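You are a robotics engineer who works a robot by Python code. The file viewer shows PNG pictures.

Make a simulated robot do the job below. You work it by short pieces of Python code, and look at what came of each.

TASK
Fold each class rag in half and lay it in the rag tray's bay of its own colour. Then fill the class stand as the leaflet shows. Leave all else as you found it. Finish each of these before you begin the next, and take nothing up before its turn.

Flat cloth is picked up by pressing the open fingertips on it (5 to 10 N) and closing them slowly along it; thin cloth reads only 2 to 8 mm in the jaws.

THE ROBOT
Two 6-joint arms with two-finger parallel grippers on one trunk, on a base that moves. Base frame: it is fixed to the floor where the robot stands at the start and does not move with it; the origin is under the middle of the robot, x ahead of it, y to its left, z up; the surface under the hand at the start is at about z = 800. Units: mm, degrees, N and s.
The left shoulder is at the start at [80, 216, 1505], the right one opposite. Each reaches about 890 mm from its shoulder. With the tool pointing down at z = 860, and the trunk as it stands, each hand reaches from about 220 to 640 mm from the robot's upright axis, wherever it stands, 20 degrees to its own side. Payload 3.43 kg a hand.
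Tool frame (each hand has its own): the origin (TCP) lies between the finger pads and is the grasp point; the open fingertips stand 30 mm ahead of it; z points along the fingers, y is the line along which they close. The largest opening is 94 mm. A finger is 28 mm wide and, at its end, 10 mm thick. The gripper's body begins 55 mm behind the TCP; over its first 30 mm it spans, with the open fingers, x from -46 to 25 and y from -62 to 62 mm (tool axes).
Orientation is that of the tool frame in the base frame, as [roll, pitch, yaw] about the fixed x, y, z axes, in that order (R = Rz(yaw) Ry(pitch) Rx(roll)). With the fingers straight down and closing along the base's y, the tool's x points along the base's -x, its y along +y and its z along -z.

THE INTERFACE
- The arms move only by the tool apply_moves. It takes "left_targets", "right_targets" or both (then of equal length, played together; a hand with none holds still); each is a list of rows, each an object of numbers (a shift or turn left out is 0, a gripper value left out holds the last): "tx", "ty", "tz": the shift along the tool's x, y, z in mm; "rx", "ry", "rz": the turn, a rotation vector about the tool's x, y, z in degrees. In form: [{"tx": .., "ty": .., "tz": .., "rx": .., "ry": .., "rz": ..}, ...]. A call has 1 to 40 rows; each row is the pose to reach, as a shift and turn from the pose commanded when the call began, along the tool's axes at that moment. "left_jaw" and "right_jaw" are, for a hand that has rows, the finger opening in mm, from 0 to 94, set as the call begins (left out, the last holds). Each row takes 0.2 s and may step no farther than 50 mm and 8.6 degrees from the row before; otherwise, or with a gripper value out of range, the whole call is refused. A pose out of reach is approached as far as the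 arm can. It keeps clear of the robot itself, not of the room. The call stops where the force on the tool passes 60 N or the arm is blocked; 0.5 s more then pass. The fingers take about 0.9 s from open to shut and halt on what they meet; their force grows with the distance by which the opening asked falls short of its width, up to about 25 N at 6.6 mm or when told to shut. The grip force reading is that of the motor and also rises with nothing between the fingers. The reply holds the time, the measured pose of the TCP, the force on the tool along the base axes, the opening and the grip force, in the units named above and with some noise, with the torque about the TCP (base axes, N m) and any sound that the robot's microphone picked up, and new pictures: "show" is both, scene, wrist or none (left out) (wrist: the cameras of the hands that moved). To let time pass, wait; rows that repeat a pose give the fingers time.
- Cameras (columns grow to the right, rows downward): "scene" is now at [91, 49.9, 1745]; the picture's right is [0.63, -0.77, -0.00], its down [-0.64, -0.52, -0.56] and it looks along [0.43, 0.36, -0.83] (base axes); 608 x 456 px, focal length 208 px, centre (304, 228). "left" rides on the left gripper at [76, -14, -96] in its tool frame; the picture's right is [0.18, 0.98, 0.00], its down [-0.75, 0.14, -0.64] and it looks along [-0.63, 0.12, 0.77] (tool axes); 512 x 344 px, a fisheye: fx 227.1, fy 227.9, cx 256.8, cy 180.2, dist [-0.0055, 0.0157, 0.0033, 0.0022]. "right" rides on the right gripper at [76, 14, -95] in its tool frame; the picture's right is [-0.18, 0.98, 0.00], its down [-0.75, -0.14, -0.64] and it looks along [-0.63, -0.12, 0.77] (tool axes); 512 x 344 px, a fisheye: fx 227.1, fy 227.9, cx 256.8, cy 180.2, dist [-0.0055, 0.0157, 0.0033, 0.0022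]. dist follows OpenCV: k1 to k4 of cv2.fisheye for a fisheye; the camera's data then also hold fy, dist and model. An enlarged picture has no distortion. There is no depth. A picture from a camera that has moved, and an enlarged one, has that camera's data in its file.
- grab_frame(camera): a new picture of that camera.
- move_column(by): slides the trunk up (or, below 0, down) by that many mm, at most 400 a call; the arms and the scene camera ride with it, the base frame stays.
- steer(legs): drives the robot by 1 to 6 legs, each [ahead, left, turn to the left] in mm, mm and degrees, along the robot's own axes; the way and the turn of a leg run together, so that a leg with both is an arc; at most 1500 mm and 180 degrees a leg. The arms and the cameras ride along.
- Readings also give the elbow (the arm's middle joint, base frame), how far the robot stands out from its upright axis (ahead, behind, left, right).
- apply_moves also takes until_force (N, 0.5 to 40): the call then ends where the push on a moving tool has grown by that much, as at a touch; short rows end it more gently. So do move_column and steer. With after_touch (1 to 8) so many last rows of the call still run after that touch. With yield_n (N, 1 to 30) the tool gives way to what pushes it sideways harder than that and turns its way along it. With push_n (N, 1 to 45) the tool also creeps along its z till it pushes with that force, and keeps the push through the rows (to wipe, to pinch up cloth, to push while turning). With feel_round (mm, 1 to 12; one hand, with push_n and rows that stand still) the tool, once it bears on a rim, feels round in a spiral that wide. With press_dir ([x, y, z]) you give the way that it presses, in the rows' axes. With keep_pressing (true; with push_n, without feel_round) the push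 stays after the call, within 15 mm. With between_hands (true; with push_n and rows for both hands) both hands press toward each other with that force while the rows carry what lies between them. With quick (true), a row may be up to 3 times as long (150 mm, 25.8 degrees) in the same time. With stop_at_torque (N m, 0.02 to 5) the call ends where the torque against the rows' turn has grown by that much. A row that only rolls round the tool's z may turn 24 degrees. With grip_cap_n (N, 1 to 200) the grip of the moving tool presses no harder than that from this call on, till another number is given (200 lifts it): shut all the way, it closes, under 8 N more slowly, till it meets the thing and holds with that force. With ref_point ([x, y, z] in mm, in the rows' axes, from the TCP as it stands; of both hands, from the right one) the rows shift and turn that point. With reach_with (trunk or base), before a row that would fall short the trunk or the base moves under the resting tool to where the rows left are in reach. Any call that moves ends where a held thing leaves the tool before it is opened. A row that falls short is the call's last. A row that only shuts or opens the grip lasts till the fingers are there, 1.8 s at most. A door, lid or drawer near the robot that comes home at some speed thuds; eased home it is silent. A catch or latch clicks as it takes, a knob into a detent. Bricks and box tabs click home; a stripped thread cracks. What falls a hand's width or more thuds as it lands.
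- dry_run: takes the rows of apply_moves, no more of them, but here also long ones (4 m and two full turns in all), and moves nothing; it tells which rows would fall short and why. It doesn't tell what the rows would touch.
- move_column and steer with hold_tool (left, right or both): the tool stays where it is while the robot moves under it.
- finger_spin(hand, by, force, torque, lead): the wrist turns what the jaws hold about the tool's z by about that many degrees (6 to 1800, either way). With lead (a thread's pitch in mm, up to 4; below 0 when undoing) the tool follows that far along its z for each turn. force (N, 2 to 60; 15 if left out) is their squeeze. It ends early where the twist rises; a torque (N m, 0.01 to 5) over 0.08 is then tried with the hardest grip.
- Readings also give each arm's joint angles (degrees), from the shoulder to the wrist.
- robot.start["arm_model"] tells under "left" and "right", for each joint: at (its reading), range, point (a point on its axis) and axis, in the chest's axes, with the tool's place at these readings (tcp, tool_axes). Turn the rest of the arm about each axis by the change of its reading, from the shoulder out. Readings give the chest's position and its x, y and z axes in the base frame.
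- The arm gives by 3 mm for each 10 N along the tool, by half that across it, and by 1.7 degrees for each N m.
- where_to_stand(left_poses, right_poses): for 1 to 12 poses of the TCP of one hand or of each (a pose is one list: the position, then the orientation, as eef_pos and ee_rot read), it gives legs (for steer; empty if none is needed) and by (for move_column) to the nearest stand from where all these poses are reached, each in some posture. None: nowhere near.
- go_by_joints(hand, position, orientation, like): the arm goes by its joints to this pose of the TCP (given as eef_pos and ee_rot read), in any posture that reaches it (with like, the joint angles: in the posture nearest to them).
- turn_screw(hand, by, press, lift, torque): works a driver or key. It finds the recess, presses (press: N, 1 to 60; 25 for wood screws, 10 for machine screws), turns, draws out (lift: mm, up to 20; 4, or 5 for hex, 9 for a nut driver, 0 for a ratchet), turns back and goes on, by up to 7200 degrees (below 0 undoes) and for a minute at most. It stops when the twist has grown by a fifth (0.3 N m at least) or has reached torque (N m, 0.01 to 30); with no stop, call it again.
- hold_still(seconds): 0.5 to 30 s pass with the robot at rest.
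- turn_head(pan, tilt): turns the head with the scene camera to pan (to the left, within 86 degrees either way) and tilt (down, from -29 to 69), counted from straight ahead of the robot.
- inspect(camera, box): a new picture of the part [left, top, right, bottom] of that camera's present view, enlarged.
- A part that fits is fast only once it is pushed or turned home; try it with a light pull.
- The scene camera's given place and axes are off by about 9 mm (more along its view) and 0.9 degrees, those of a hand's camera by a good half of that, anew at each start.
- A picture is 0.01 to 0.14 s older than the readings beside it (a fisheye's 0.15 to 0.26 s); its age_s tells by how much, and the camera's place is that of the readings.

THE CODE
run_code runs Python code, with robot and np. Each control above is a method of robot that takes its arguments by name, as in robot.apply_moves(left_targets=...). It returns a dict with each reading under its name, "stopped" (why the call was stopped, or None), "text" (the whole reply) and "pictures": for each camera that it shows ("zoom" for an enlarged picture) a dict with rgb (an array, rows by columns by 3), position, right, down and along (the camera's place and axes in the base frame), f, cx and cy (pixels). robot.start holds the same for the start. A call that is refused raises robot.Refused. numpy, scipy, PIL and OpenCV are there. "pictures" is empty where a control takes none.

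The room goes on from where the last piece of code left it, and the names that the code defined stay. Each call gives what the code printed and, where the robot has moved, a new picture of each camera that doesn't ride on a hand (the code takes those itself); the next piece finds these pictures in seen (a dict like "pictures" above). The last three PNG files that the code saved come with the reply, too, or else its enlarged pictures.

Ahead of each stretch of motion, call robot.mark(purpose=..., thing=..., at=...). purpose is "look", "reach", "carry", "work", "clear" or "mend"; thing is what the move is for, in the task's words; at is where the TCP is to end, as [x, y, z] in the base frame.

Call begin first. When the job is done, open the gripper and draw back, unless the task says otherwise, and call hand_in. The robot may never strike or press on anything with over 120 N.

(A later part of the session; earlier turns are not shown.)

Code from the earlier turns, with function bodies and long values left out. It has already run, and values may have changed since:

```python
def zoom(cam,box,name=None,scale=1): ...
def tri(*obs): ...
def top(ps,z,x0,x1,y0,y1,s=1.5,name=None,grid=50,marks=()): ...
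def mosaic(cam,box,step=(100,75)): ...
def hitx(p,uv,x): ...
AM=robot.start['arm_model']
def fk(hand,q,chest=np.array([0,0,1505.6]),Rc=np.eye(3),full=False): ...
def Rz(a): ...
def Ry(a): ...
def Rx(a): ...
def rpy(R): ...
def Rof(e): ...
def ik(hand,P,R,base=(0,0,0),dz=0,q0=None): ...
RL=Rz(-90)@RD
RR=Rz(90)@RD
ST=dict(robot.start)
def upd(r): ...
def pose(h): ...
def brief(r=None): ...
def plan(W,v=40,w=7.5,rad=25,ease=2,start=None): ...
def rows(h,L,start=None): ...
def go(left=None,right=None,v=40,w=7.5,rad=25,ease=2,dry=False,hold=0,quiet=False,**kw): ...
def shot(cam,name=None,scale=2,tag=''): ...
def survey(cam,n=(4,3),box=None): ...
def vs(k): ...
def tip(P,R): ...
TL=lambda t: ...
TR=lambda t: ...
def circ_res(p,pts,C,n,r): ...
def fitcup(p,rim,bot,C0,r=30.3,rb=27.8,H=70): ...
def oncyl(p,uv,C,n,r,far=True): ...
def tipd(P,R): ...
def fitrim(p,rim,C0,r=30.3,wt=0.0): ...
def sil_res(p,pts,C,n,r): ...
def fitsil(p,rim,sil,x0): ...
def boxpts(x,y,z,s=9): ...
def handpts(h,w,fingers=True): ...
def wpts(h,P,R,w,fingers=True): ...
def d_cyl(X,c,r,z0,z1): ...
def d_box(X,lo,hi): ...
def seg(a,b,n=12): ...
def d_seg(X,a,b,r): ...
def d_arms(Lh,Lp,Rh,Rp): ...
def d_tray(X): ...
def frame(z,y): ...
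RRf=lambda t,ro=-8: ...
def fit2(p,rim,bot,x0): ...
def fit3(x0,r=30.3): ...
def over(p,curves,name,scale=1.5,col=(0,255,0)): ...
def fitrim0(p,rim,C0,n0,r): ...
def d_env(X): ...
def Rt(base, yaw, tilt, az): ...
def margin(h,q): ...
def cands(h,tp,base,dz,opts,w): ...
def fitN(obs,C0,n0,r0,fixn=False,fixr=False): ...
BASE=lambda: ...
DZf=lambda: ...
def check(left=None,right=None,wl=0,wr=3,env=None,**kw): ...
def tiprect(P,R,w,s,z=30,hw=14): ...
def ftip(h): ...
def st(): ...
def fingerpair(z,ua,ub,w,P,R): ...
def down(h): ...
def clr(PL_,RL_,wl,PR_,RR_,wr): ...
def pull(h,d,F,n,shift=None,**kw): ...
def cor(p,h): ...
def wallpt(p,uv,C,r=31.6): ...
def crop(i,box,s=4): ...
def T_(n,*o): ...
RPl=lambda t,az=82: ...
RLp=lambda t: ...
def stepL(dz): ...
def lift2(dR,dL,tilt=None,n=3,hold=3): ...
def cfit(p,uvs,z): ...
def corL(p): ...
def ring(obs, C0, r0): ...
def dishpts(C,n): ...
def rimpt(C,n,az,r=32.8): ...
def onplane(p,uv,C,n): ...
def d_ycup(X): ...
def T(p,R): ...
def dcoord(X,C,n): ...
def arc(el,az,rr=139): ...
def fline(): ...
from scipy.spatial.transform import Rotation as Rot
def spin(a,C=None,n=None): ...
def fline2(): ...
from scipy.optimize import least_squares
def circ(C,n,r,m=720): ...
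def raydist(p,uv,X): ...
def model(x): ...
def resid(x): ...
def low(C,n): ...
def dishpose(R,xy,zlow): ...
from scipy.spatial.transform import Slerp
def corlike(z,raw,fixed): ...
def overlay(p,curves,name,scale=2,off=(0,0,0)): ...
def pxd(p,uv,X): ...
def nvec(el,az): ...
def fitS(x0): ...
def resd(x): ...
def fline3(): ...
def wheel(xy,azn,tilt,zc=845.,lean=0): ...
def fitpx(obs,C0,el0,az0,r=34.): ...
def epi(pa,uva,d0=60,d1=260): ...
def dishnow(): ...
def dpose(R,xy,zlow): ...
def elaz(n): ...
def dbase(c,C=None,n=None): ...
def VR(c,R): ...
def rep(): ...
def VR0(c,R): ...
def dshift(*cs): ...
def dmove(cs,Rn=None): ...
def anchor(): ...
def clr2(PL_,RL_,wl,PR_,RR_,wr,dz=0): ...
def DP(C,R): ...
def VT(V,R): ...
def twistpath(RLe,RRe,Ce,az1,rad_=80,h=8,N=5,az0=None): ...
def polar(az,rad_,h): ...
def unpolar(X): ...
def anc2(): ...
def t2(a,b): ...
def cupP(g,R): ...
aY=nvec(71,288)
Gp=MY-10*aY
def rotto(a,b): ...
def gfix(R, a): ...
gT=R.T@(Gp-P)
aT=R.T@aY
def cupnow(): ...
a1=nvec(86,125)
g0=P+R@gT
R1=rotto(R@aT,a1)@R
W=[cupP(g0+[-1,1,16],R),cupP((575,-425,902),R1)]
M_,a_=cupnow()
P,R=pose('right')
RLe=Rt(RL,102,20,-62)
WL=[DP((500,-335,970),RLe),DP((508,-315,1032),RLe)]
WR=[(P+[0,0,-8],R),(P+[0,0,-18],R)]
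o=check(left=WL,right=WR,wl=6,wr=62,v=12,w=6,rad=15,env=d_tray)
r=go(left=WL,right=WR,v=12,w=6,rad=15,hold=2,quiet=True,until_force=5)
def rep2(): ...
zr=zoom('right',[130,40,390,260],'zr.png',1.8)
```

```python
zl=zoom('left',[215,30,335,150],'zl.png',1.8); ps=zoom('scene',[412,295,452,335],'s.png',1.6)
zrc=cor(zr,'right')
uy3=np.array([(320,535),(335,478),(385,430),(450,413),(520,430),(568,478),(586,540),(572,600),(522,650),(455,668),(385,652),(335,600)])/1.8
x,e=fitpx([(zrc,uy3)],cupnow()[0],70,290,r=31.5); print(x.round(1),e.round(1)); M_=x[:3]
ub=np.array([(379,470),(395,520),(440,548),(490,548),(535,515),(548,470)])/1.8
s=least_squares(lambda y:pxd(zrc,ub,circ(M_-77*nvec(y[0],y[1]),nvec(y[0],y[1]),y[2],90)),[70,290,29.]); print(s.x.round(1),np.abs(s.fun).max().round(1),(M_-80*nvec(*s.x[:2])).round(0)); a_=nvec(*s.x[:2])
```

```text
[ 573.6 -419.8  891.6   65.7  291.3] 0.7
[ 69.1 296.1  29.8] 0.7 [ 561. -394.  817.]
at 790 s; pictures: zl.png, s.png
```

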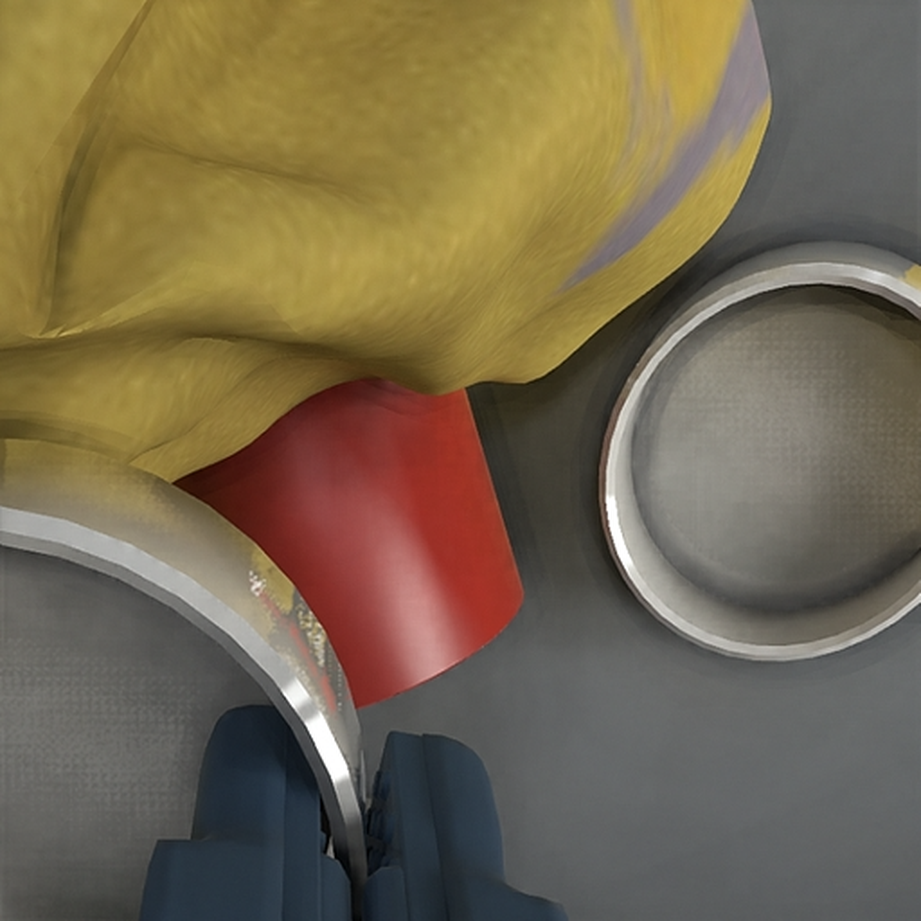

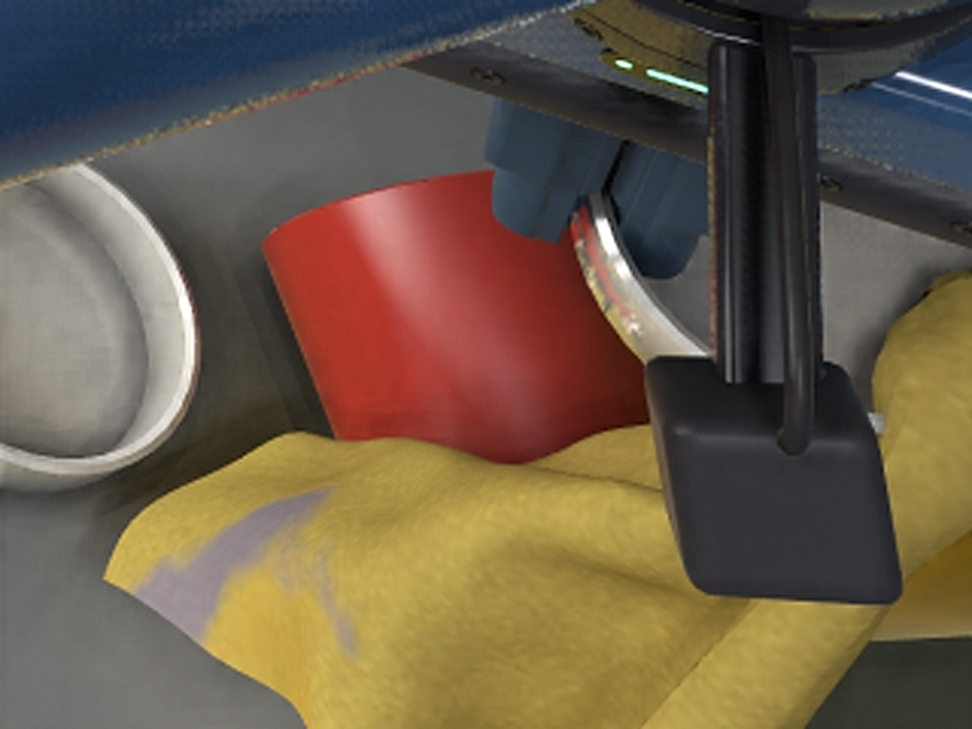

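```python
P,R=pose('right'); PL0,RL0=pose('left'); gT=R.T@(M_-10*a_-P); aT=R.T@a_
WR=[(P+[20,-36,1],R)]; WL=[(PL0+[14,-22,-22],RL0)]
o=check(left=WL,right=WR,wl=6,wr=62,v=14,env=d_tray); assert o[:,3:].min()>-1 and o[:,2].min()>12
r=go(left=WL,right=WR,v=14,quiet=True); print(r['stopped'],r['left_wrist_force'],r['right_wrist_force'])
P,R=pose('right'); r=go(right=[(P+[0,0,-14],R)],v=4,quiet=True,until_force=2); print(r['stopped'],(pose('right')[0]-P).round(1))
P,R=pose('right'); Rg=Rt(RR,32,24,122); Gp=np.array([581,-430,870.])
Rm=Slerp([0,1],Rot.from_matrix([R,Rg]))(0.3).as_matrix()
W=[(P+[0,0,1],R),T((P+R@gT)*0.5+Gp*0.5+10*Rm[:,2],Rm),T(Gp+12*Rg[:,2],Rg)]
o=check(right=W,wl=6,wr=90,v=8,w=5,env=d_tray); print(clr2(*pose('left'),6,*W[-1],90)); assert o[:,3:].min()>-1 and o[:,2].min()>12
r=go(right=W[:1],hold=2,right_jaw=90,quiet=True)
r=go(right=W[1:],v=10,w=6,rad=5,quiet=True); print(r['stopped'],r['right_wrist_force'])
zr=zoom('right',[130,40,390,260],'zr.png',1.8); pl=shot('left','l.png',2)
```

```text
rows 5 min envL,envR,arms,-ikL,-ikR [263. 346.  46.  -0.  -0.] at [4 0 0 0 0]
None [-0.2, 0.0, -0.8] [0.0, -0.1, -0.5]
stopped in row 6 (right hand): the force on the tool changed by as much as was asked; the commanded pose now lies on the row's line, as far along as the tool got [-0.5 -1.7 -9.3]
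rows 8 min envL,envR,arms,-ikL,-ikR [264. 334.  57.  -0.  -0.] at [0 7 1 0 3]
{'ik': (0, 0), 'ql': [-39, 27, 0, 81, 8, -90, 52], 'qr': [15, 40, 0, 40, 16, -97, -137], 'env': (67, -8), 'arms': 76}
None [0.7, -0.2, 0.3]
at 797 s; pictures: scene, zr.png, l.png
```

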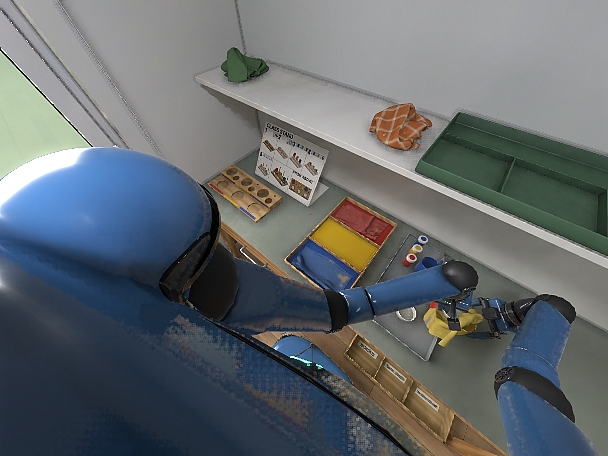

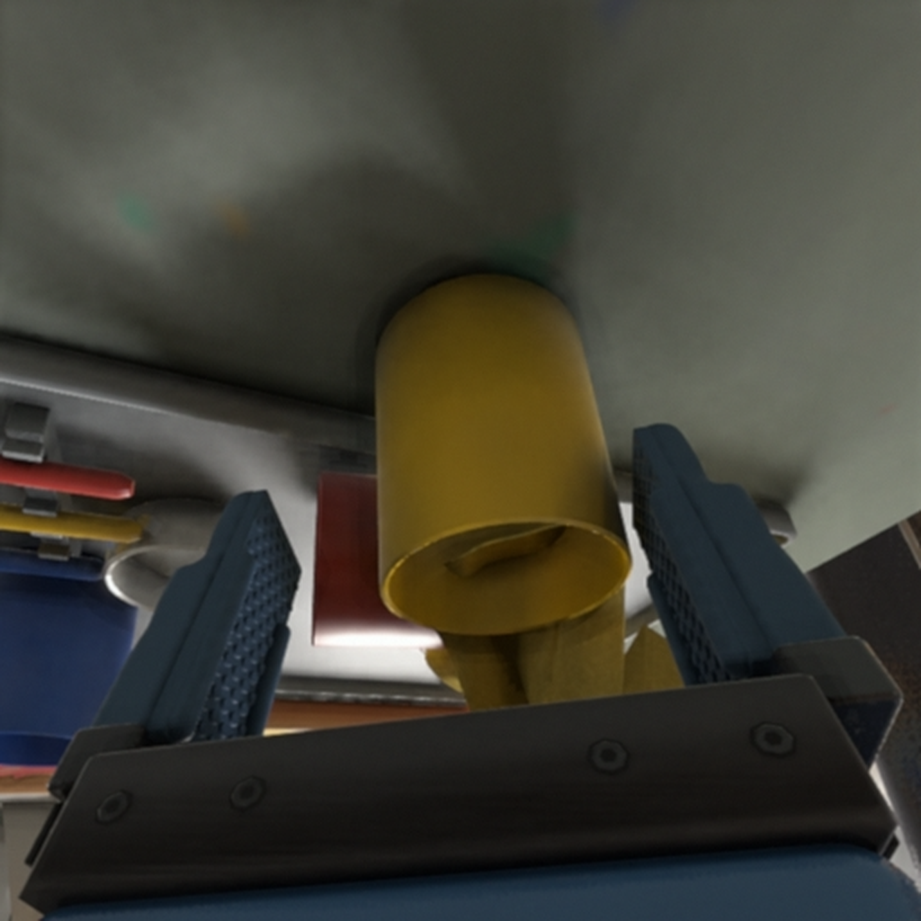

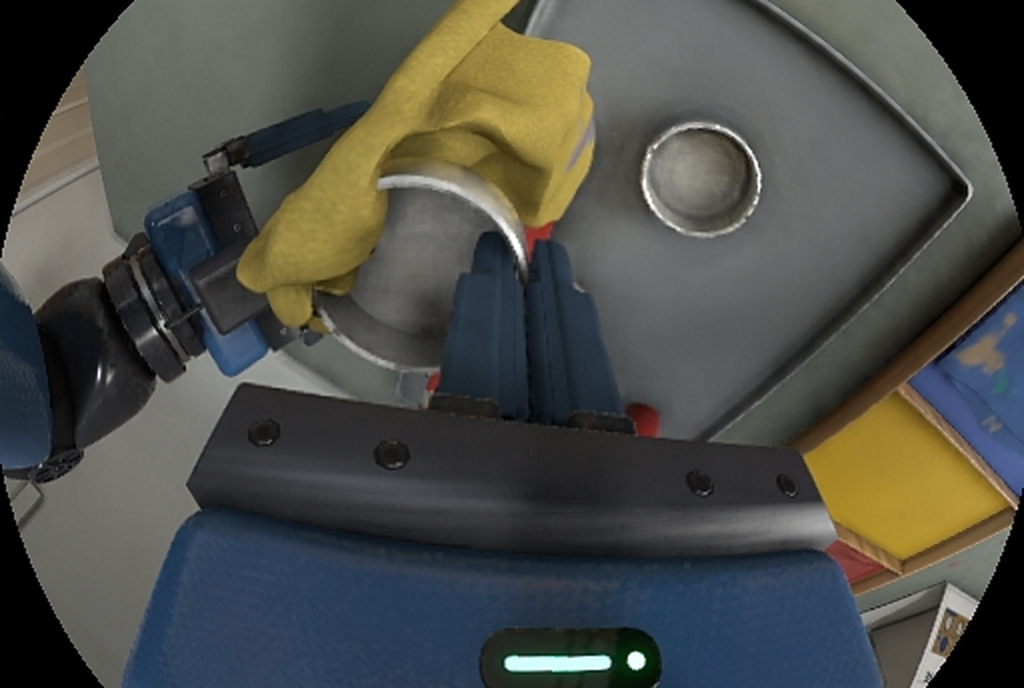

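```python
zrc=cor(zr,'right')
uy3=np.array([(383,592),(400,558),(450,530),(520,519),(580,523),(620,542),(630,570),(605,602),(550,628),(480,636),(420,626)])/1.8
x,e=fitpx([(zrc,uy3)],np.array([575,-425,880.]),88,120,r=31.5); print(x.round(1),e.round(1),cfit(zrc,uy3,880))
c=cfit(zrc,uy3,880)[0]; P,R=pose('right'); Gp=np.array([c[0],c[1],871.]); W=[T(Gp+10*R[:,2],R)]; print((W[0][0]-P).round(1))
r=go(right=W,v=10,hold=4,right_jaw=0,grip_cap_n=22,quiet=True); print(r['stopped'],r['right_gripper_width'],r['right_grip_force'],r['right_wrist_force'])
P,R=pose('right'); r=go(right=[(P+[0,0,-2.5],R)],hold=2,quiet=True); print(r['right_mean force'])
zr=zoom('right',[130,40,390,260],'zr.png',1.8)
```

```text
[ 561.3 -418.9  875.1   92.   127. ] 0.6 (array([ 566.3, -427.4]), np.float64(30.3), np.float64(1.5))
[-13.5   3.6   2. ]
None 62.7 20.1 [-0.1, -1.3, 0.7]
[-0.17, -0.45, 7.42]
at 799 s; pictures: scene, zr.png
```

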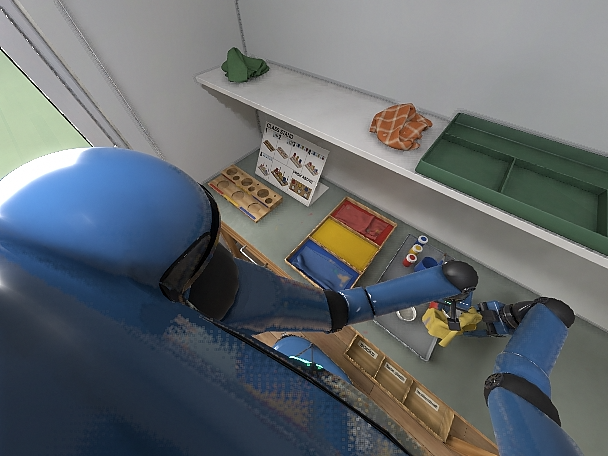

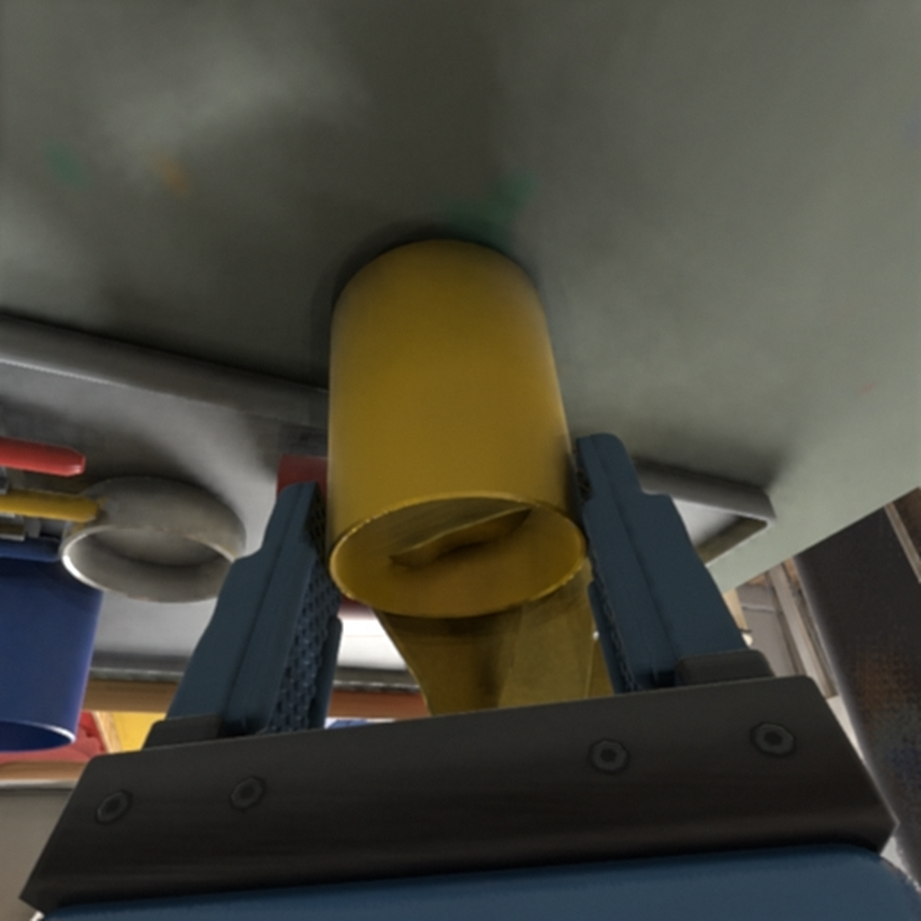

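```python
PL0,RL0=pose('left'); WL=[(PL0+[-14,16,76],RL0)]
o=check(left=WL,wl=6,wr=62,v=10,env=d_tray); assert o[:,3:].min()>-1 and o[:,2].min()>12
robot.mark(purpose='mend',thing='yellow rag',at=[float(v) for v in WL[-1][0].round()])
r=go(left=WL,v=10,hold=2,quiet=True,until_force=7); print(r['stopped'],[l for l in r['text'].split('\n') if 'reach' in l or 'sound' in l]); rep2()
zr=zoom('right',[130,40,390,260],'zr.png',1.8); pl=shot('left','l.png',2); ps=zoom('scene',[400,280,500,380],'s.png',1.5)
```

```text
rows 10 min envL,envR,arms,-ikL,-ikR [268. 340.  69.  -0.  -0.] at [0 0 4 9 0]
None []
w 5.6 62.7 FL [0.16, 0.06, -1.12] FR [0.05, -0.8, 7.04] MR [0.0, 0.06, 0.0] ML [0.05, 0.0, 0.02] dish [ 503. -328. 1062.]
at 804 s; pictures: scene, zr.png, l.png, s.png
```

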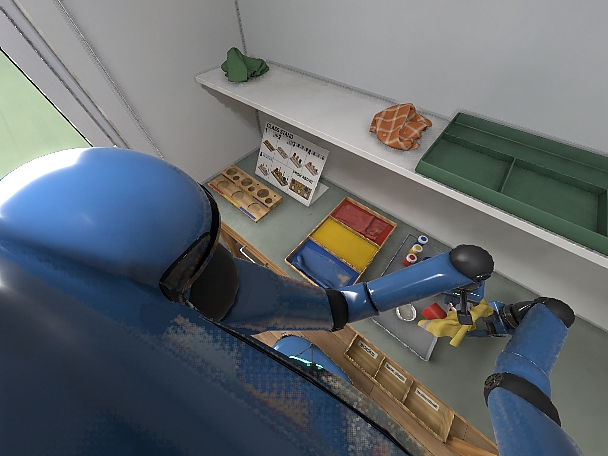

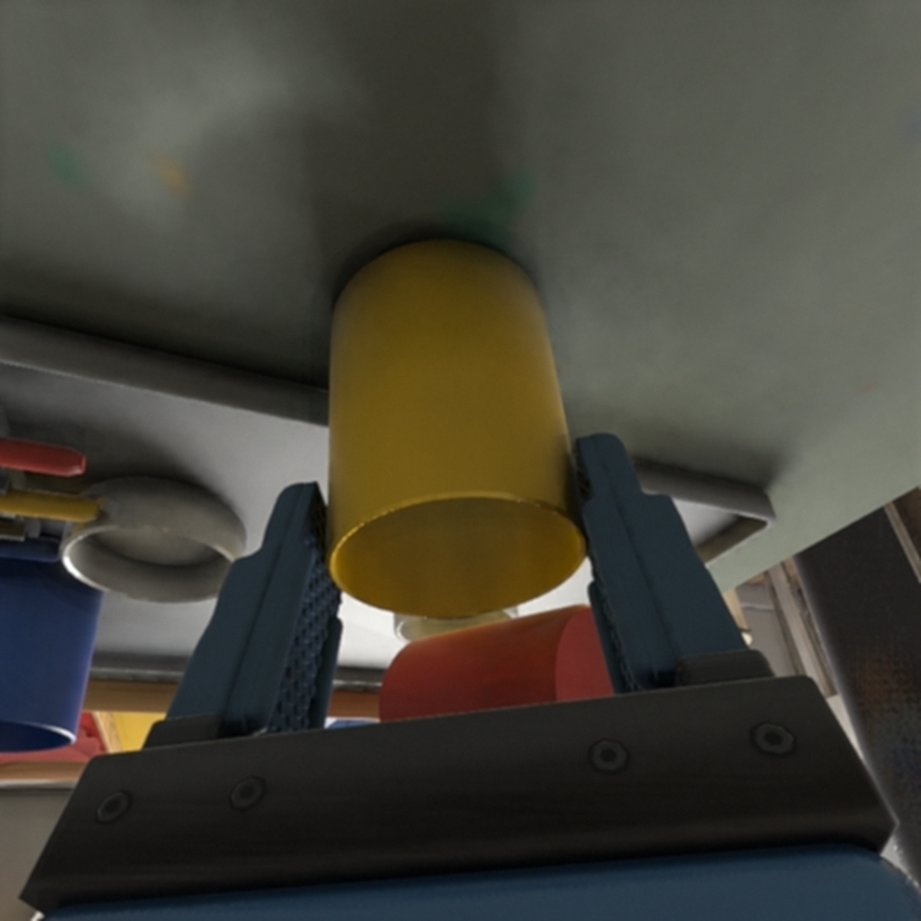

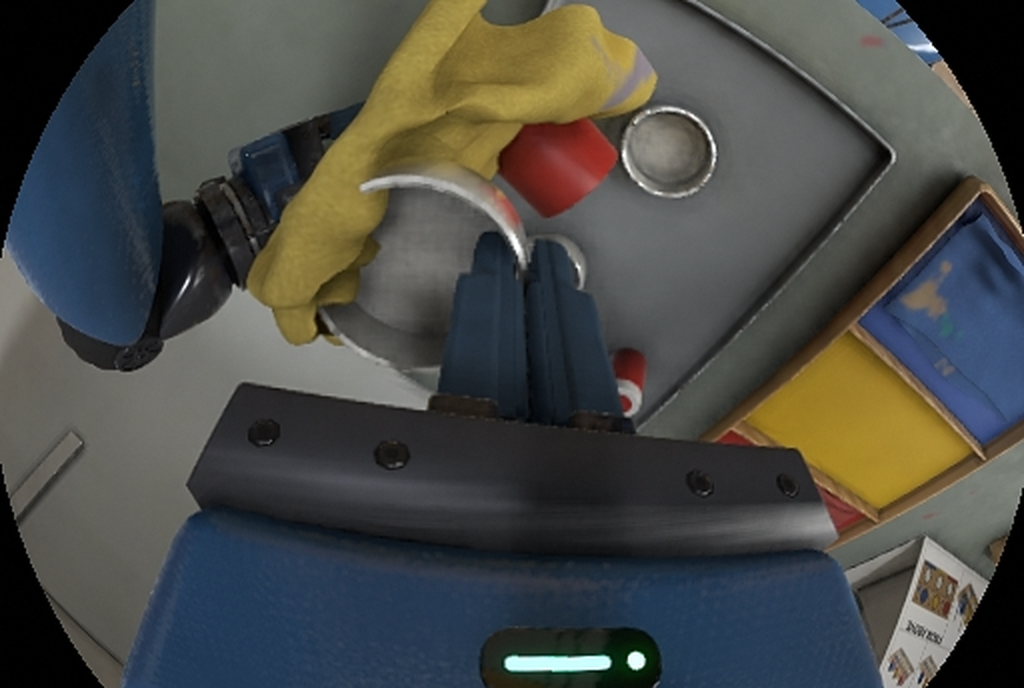

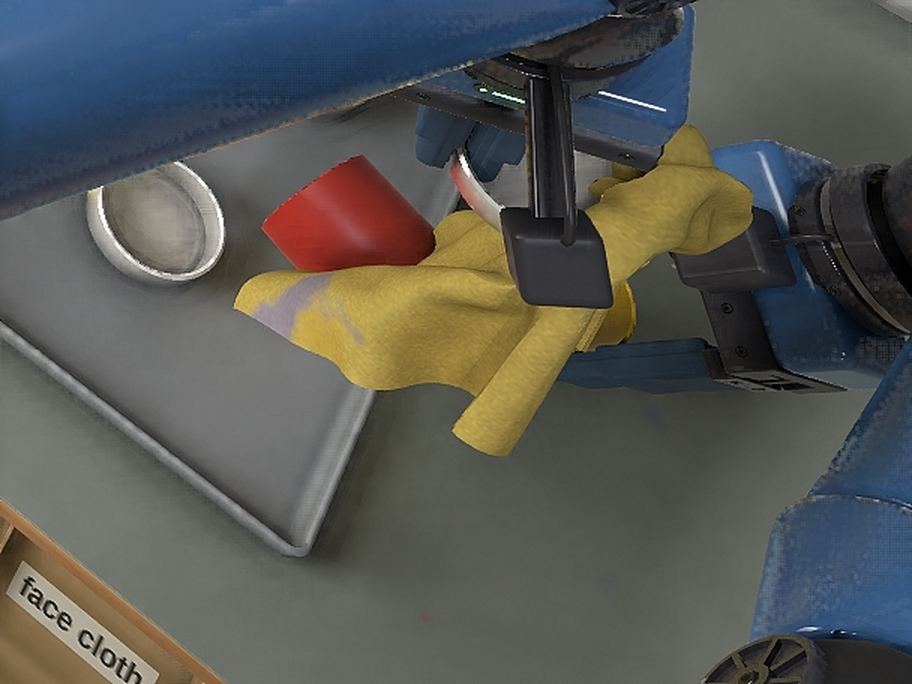

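```python
CY=np.array([566,-427.]); YA=np.array([566,-427,831.]); YB=np.array([566,-427,850.])
P,R=pose('right'); robot.mark(purpose='clear',thing='yellow cup',at=[575,-500,975])
Rv=Rt(RR,5,42,100); W=[(P-38*R[:,2],R),T((565,-478,950),Rv)]
o=check(right=W,wl=6,wr=88,v=22,env=d_tray); assert o[:,3:].min()>-1 and o[:,2].min()>12
r=go(right=[(P+[0,0,2],R)],hold=2,right_jaw=88,quiet=True)
r=go(right=W,v=22,rad=12,quiet=True); print(r['stopped'])
pr=shot('right','r.png',2); zl=zoom('left',[215,20,345,150],'zl.png',1.8)
```

```text
rows 8 min envL,envR,arms,-ikL,-ikR [313. 337.  76.  -0.  -0.] at [0 0 0 0 5]
None
at 807 s; pictures: scene, r.png, zl.png
```

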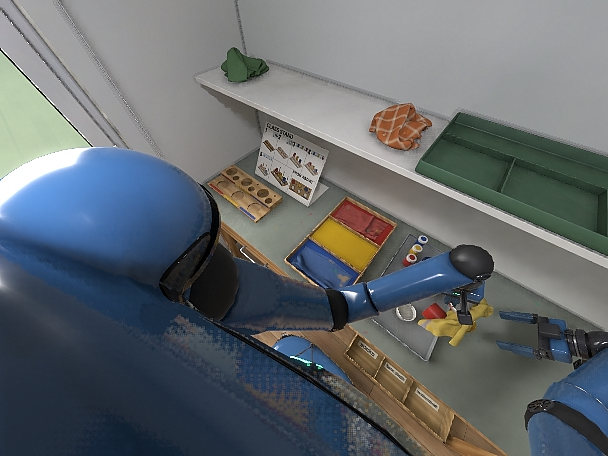

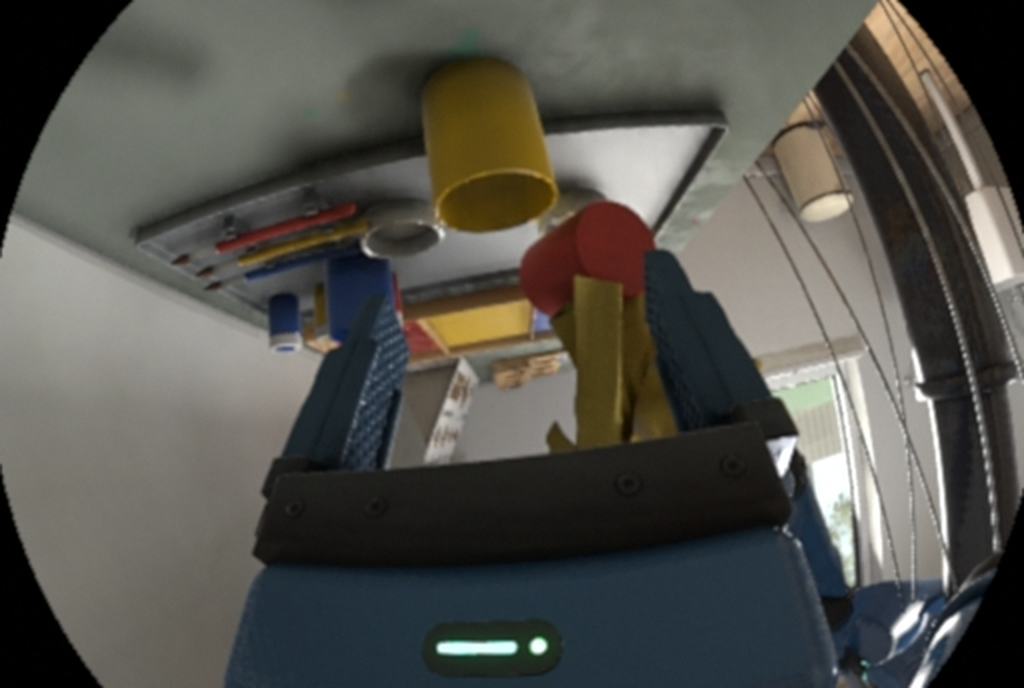

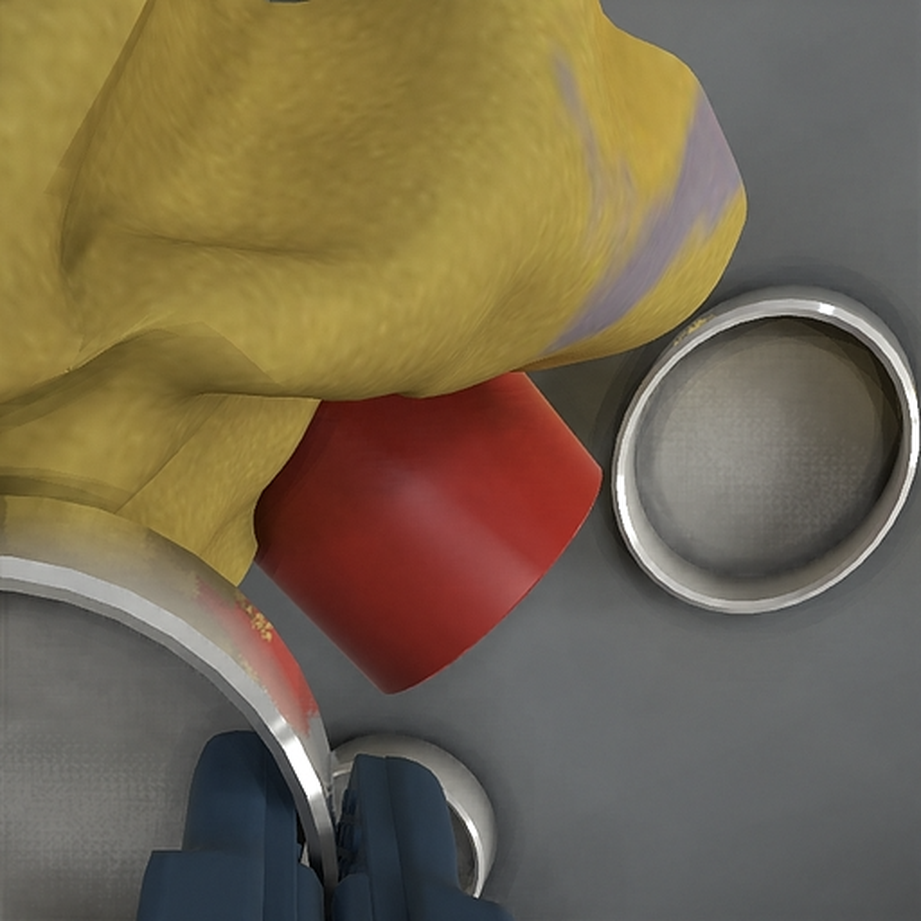

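```python
CRd=np.array([566,-427.])   # the standing yellow cup takes this place in the clearance model
def spinpath(y0,y1,C0,C1,tl,az,N=5):
    return [DP(np.array(C0)+(np.array(C1)-np.array(C0))*s,Rt(RL,y0+(y1-y0)*s,tl,az)) for s in np.arange(1,N+1)/N]
WL=spinpath(102,-58,dishnow()[0],(505,-335,1075),20,-62)
o=check(left=WL,wl=6,wr=88,v=20,w=8,rad=10,env=d_tray); print(clr2(*WL[-1],6,*pose('right'),88))
for tl,yw in [(75,-15),(70,-10),(65,-10),(80,-25)]:
    Rg=Rt(RR,yw,tl,90+yw); print(tl,yw,clr2(*WL[-1],6,*T((490,-345,905),Rg),84))
```

```text
rows 22 min envL,envR,arms,-ikL,-ikR [314. 428. 122.  -0.  -0.] at [ 0  0 21  0  0]
{'ik': (0, 0), 'ql': [-42, 37, 0, 84, 7, -102, -104], 'qr': [28, 40, 0, 49, 35, -113, -115], 'env': (187, 68), 'arms': 122}
75 -15 {'ik': (0, 0), 'ql': [-42, 37, 0, 84, 7, -102, -104], 'qr': [30, 10, 0, 67, 72, -100, -106], 'env': (187, 17), 'arms': 107}
70 -10 {'ik': (0, 0), 'ql': [-42, 37, 0, 84, 7, -102, -104], 'qr': [28, 12, 0, 68, 67, -103, -106], 'env': (187, 20), 'arms': 97}
65 -10 {'ik': (0, 0), 'ql': [-42, 37, 0, 84, 7, -102, -104], 'qr': [27, 11, 0, 73, 63, -103, -103], 'env': (187, 23), 'arms': 88}
80 -25 {'ik': (0, 0), 'ql': [-42, 37, 0, 84, 7, -102, -104], 'qr': [31, 5, 0, 70, 79, -93, -106], 'env': (187, 16), 'arms': 118}
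at 807 s; pictures: none, as the robot has not moved
```

```python
C0=dishnow()[0]; C1=np.array((488,-292,1075.))
WL=[DP(C0+(C1-C0)*min(1,2*s),Rt(RL,102-160*s,20,-62)) for s in np.arange(1,7)/6]
o=check(left=WL,wl=6,wr=88,v=20,w=7,rad=10,env=d_tray); assert o[:,3:].min()>-1 and o[:,2].min()>30
robot.mark(purpose='mend',thing='red cup',at=[float(v) for v in WL[-1][0].round()])
r=go(left=WL,v=20,w=7,rad=10,hold=3,quiet=True); print(r['stopped'],[l for l in r['text'].split('\n') if 'reach' in l or 'sound' in l],r['left_gripper_width'],r['left_mean force'])
pr=shot('right','r.png',2); pl=shot('left','l.png',2); ps=zoom('scene',[380,260,490,370],'s.png',1.5)
```

```text
rows 25 min envL,envR,arms,-ikL,-ikR [307. 428. 134.  -0.  -0.] at [5 0 0 0 0]
None [] 5.6 [0.11, 0.14, -1.46]
at 814 s; pictures: scene, r.png, l.png, s.png
```

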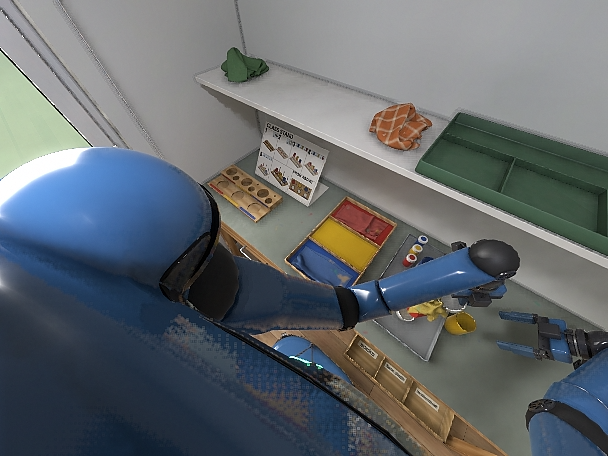

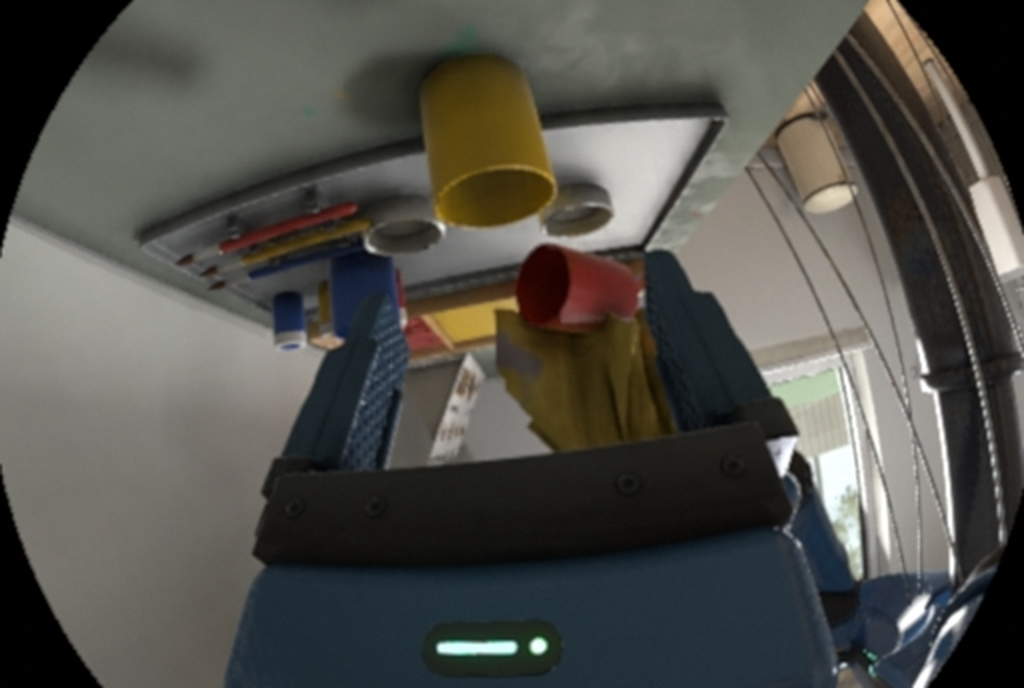

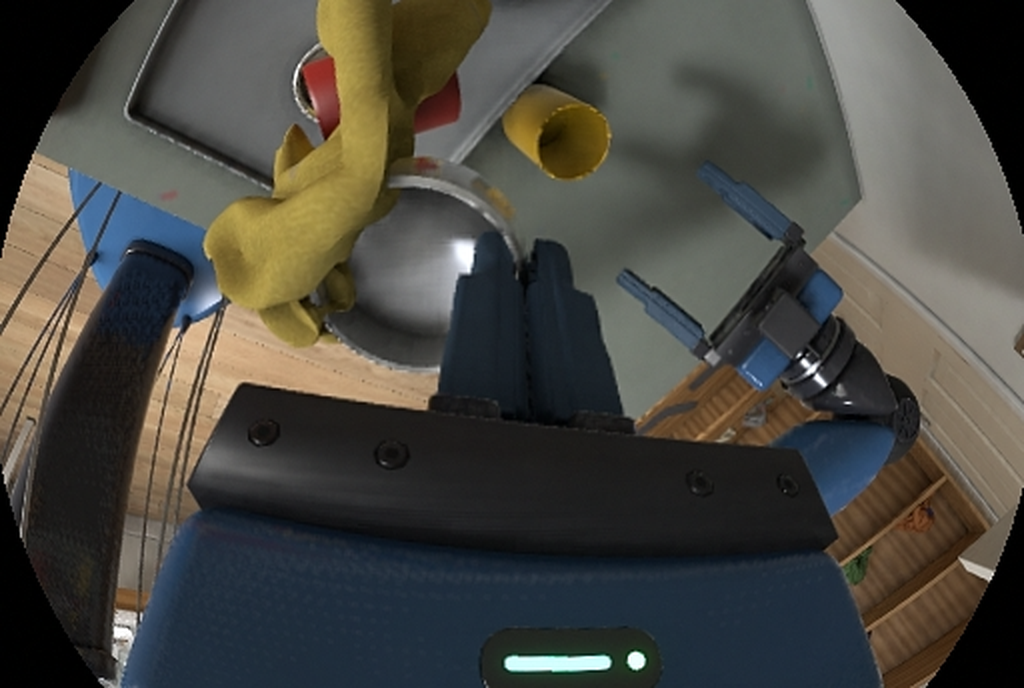

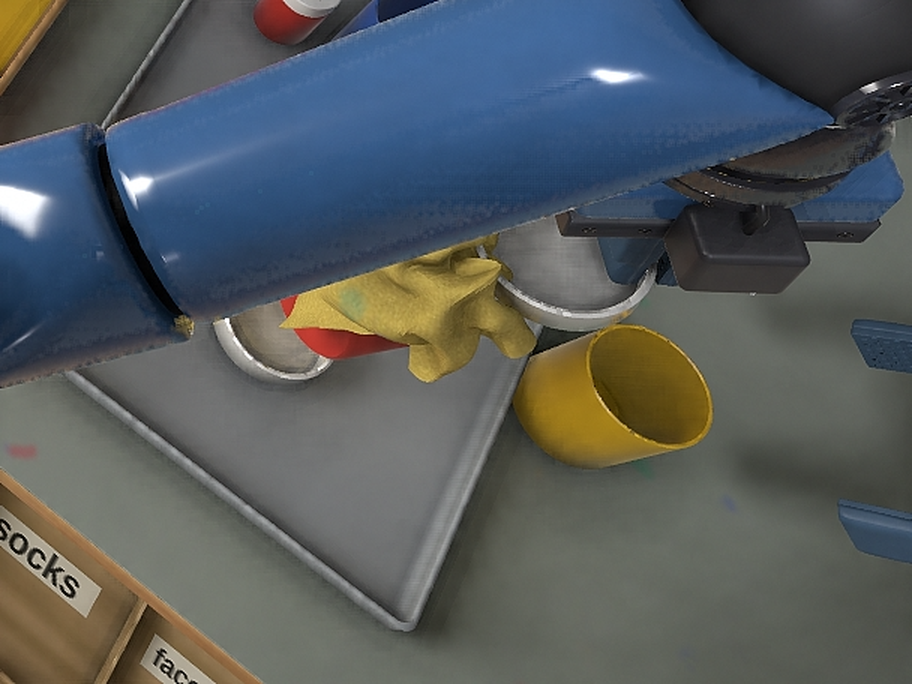

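```python
zr=zoom('right',[235,100,345,210],'zr.png',1.8); zl=zoom('left',[135,0,250,100],'zl.png',1.8); print(AM['left']['range'],ST['left_joint angles'])
```

```text
[[-107.0, 107.0], [-66.0, 124.0], [0.0, 0.0], [2.0, 147.0], [-164.0, 164.0], [-115.0, 115.0], [-172.0, 172.0]] [-39.5, 32.1, 0.0, 93.7, 7.9, -107.4, -104.9]
at 814 s; pictures: zr.png, zl.png
```

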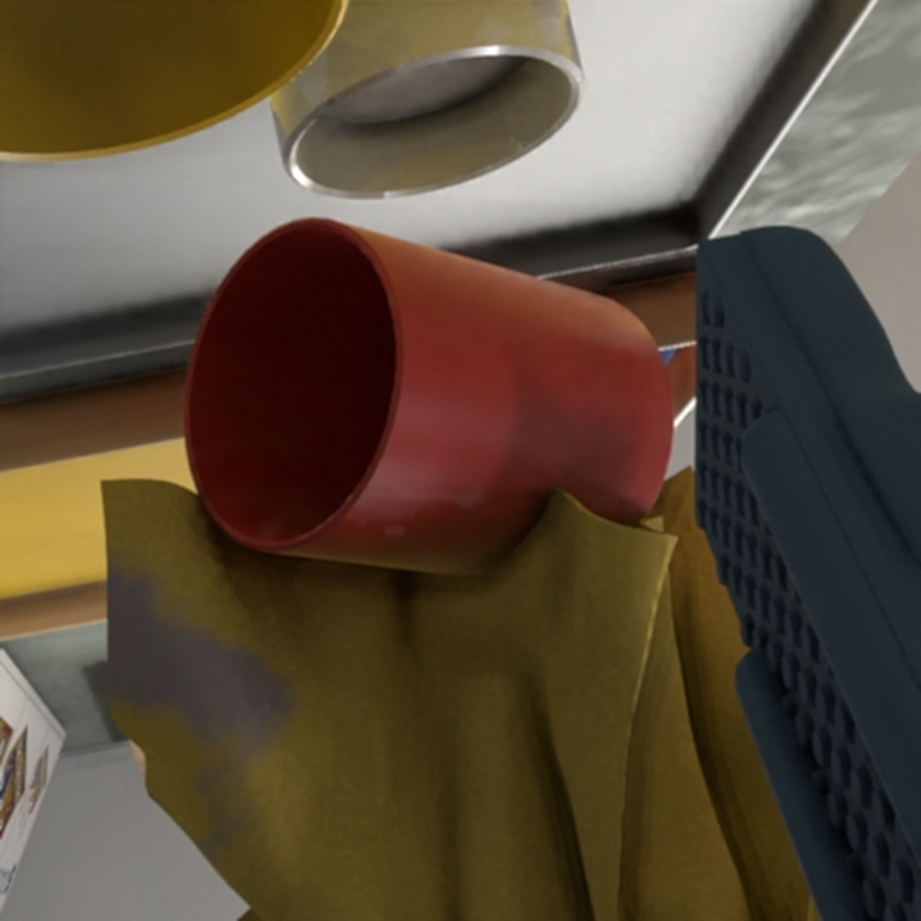

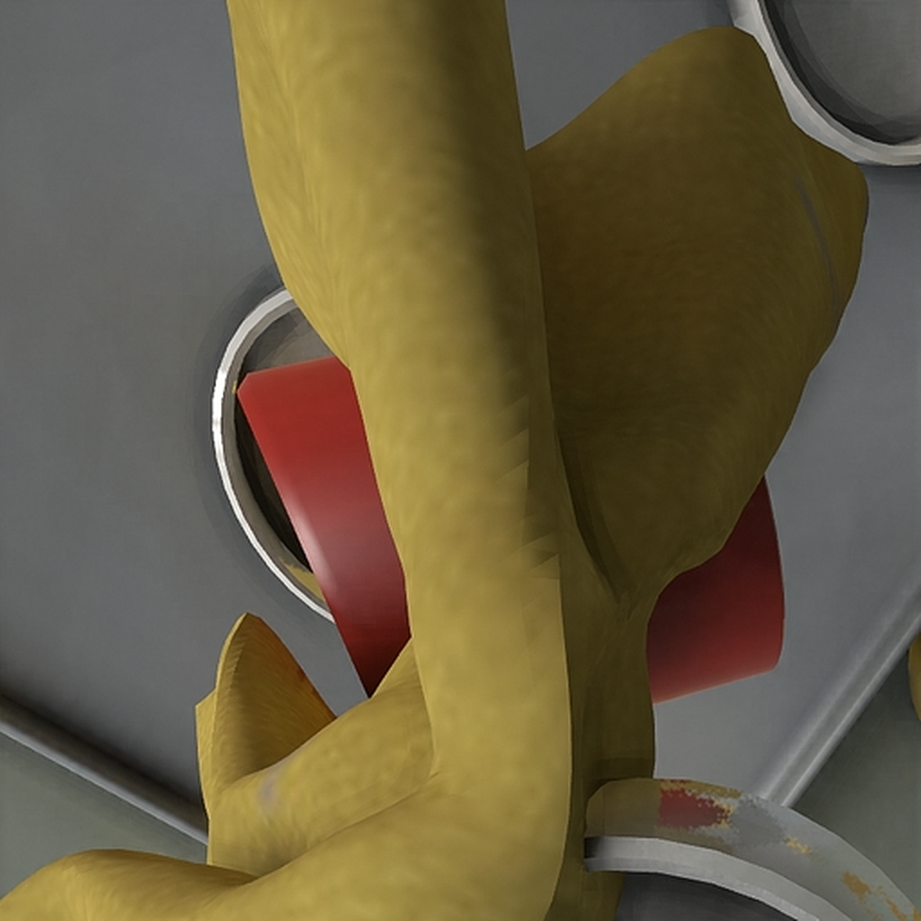

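```python
st()
pr=shot('right','r.png',2)
pl=shot('left','l.png',2)
ps=shot('scene','s.png',2)
import inspect as _i
```

```text
t 813.5 None | L tip [ 506.2 -324.2 1069.8] F [0.5, -0.2, -0.9] w 5.6 | R tip [ 566.5 -477.6  951.6] F [0.7, 0.0, 0.1] w 87.9
at 814 s; pictures: r.png, l.png, s.png
```

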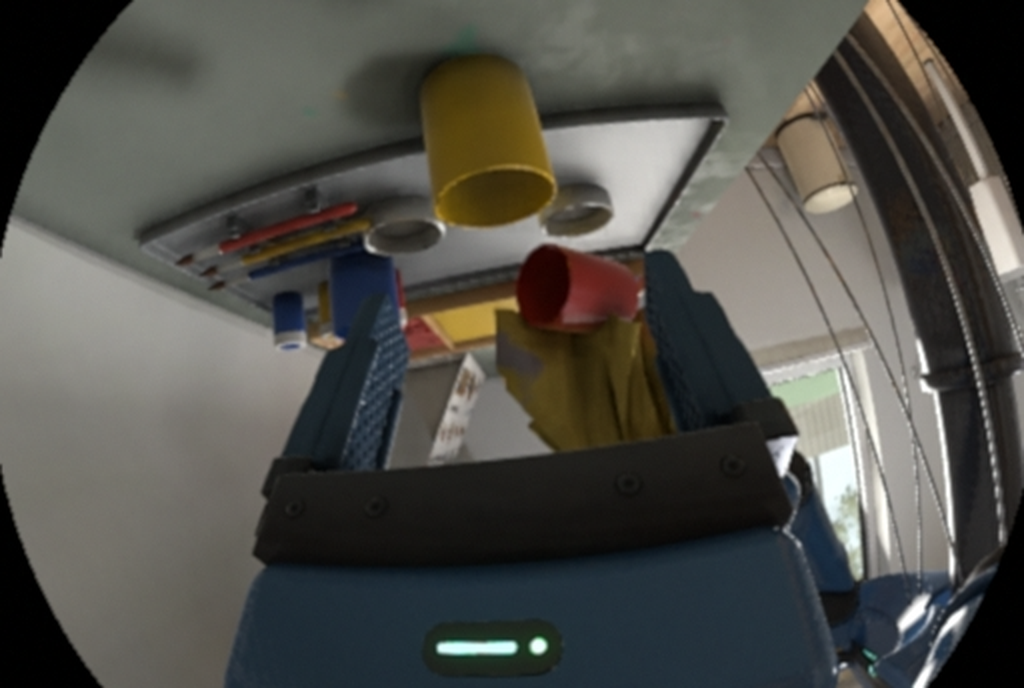

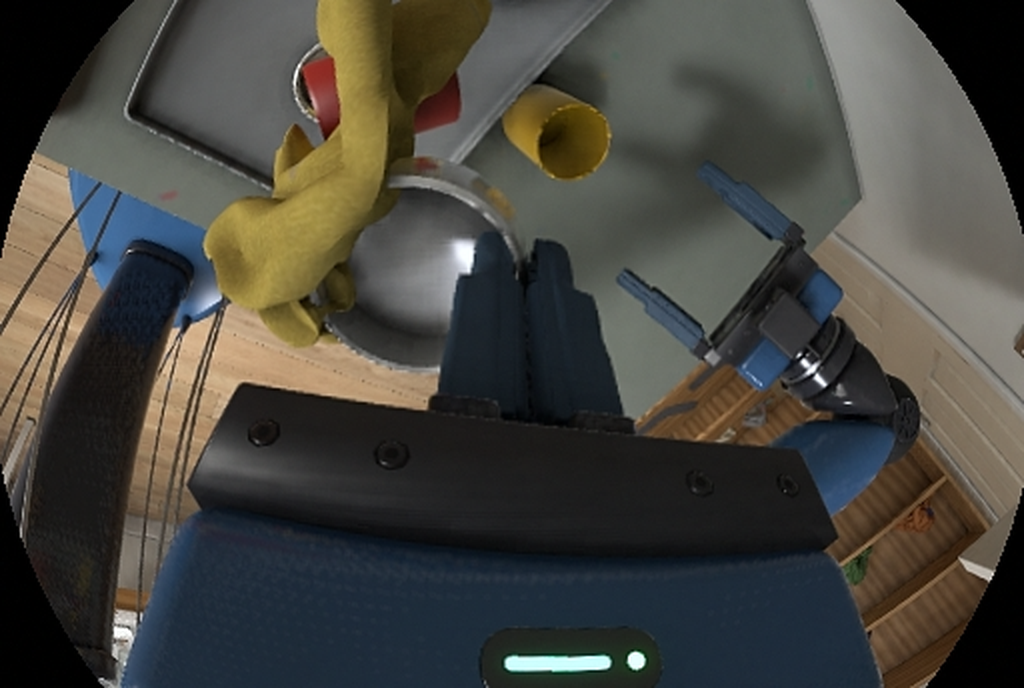

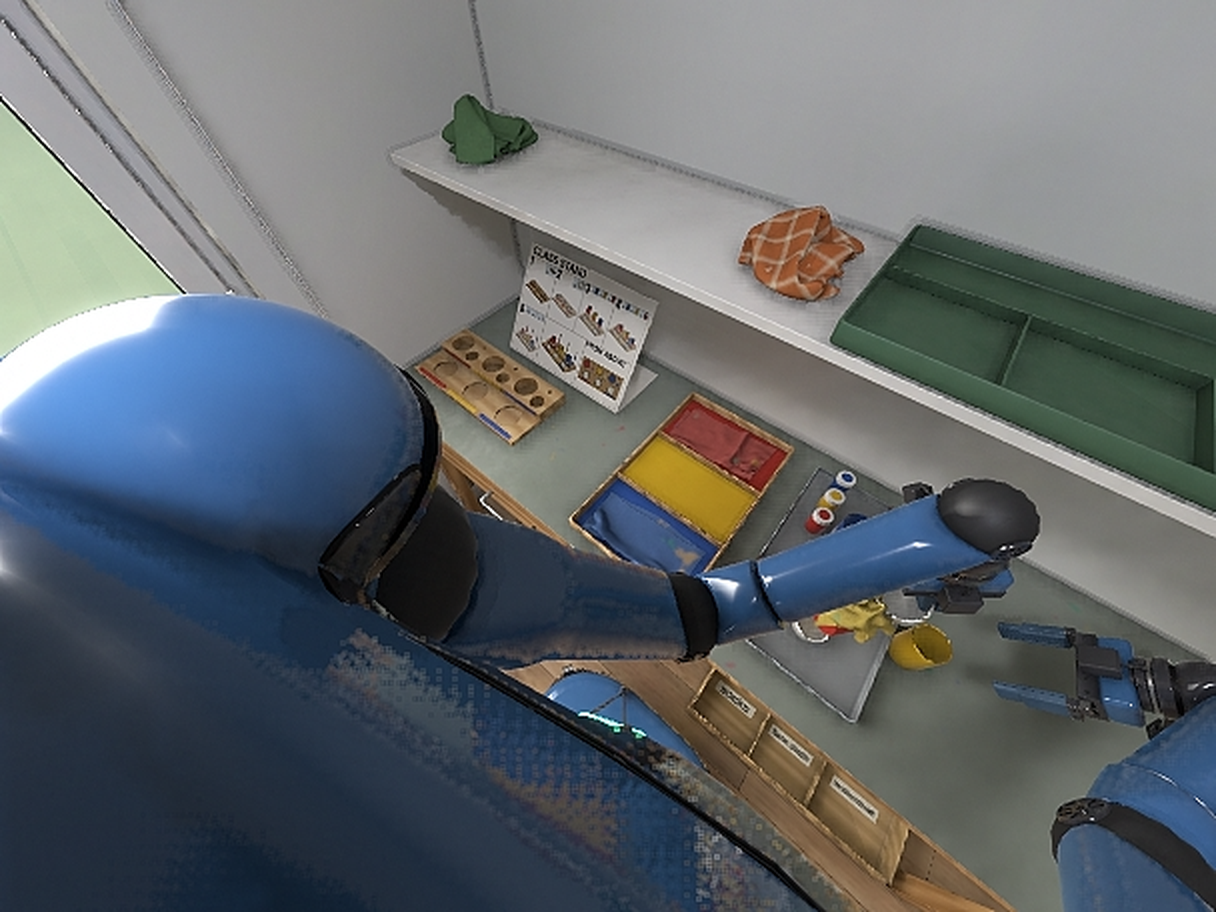

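```python
zr=zoom('right',[235,100,345,210],'zr.png',1.8)
zl=zoom('left',[135,0,250,100],'zl.png',1.8)
```

```text
at 814 s; pictures: zr.png, zl.png
```

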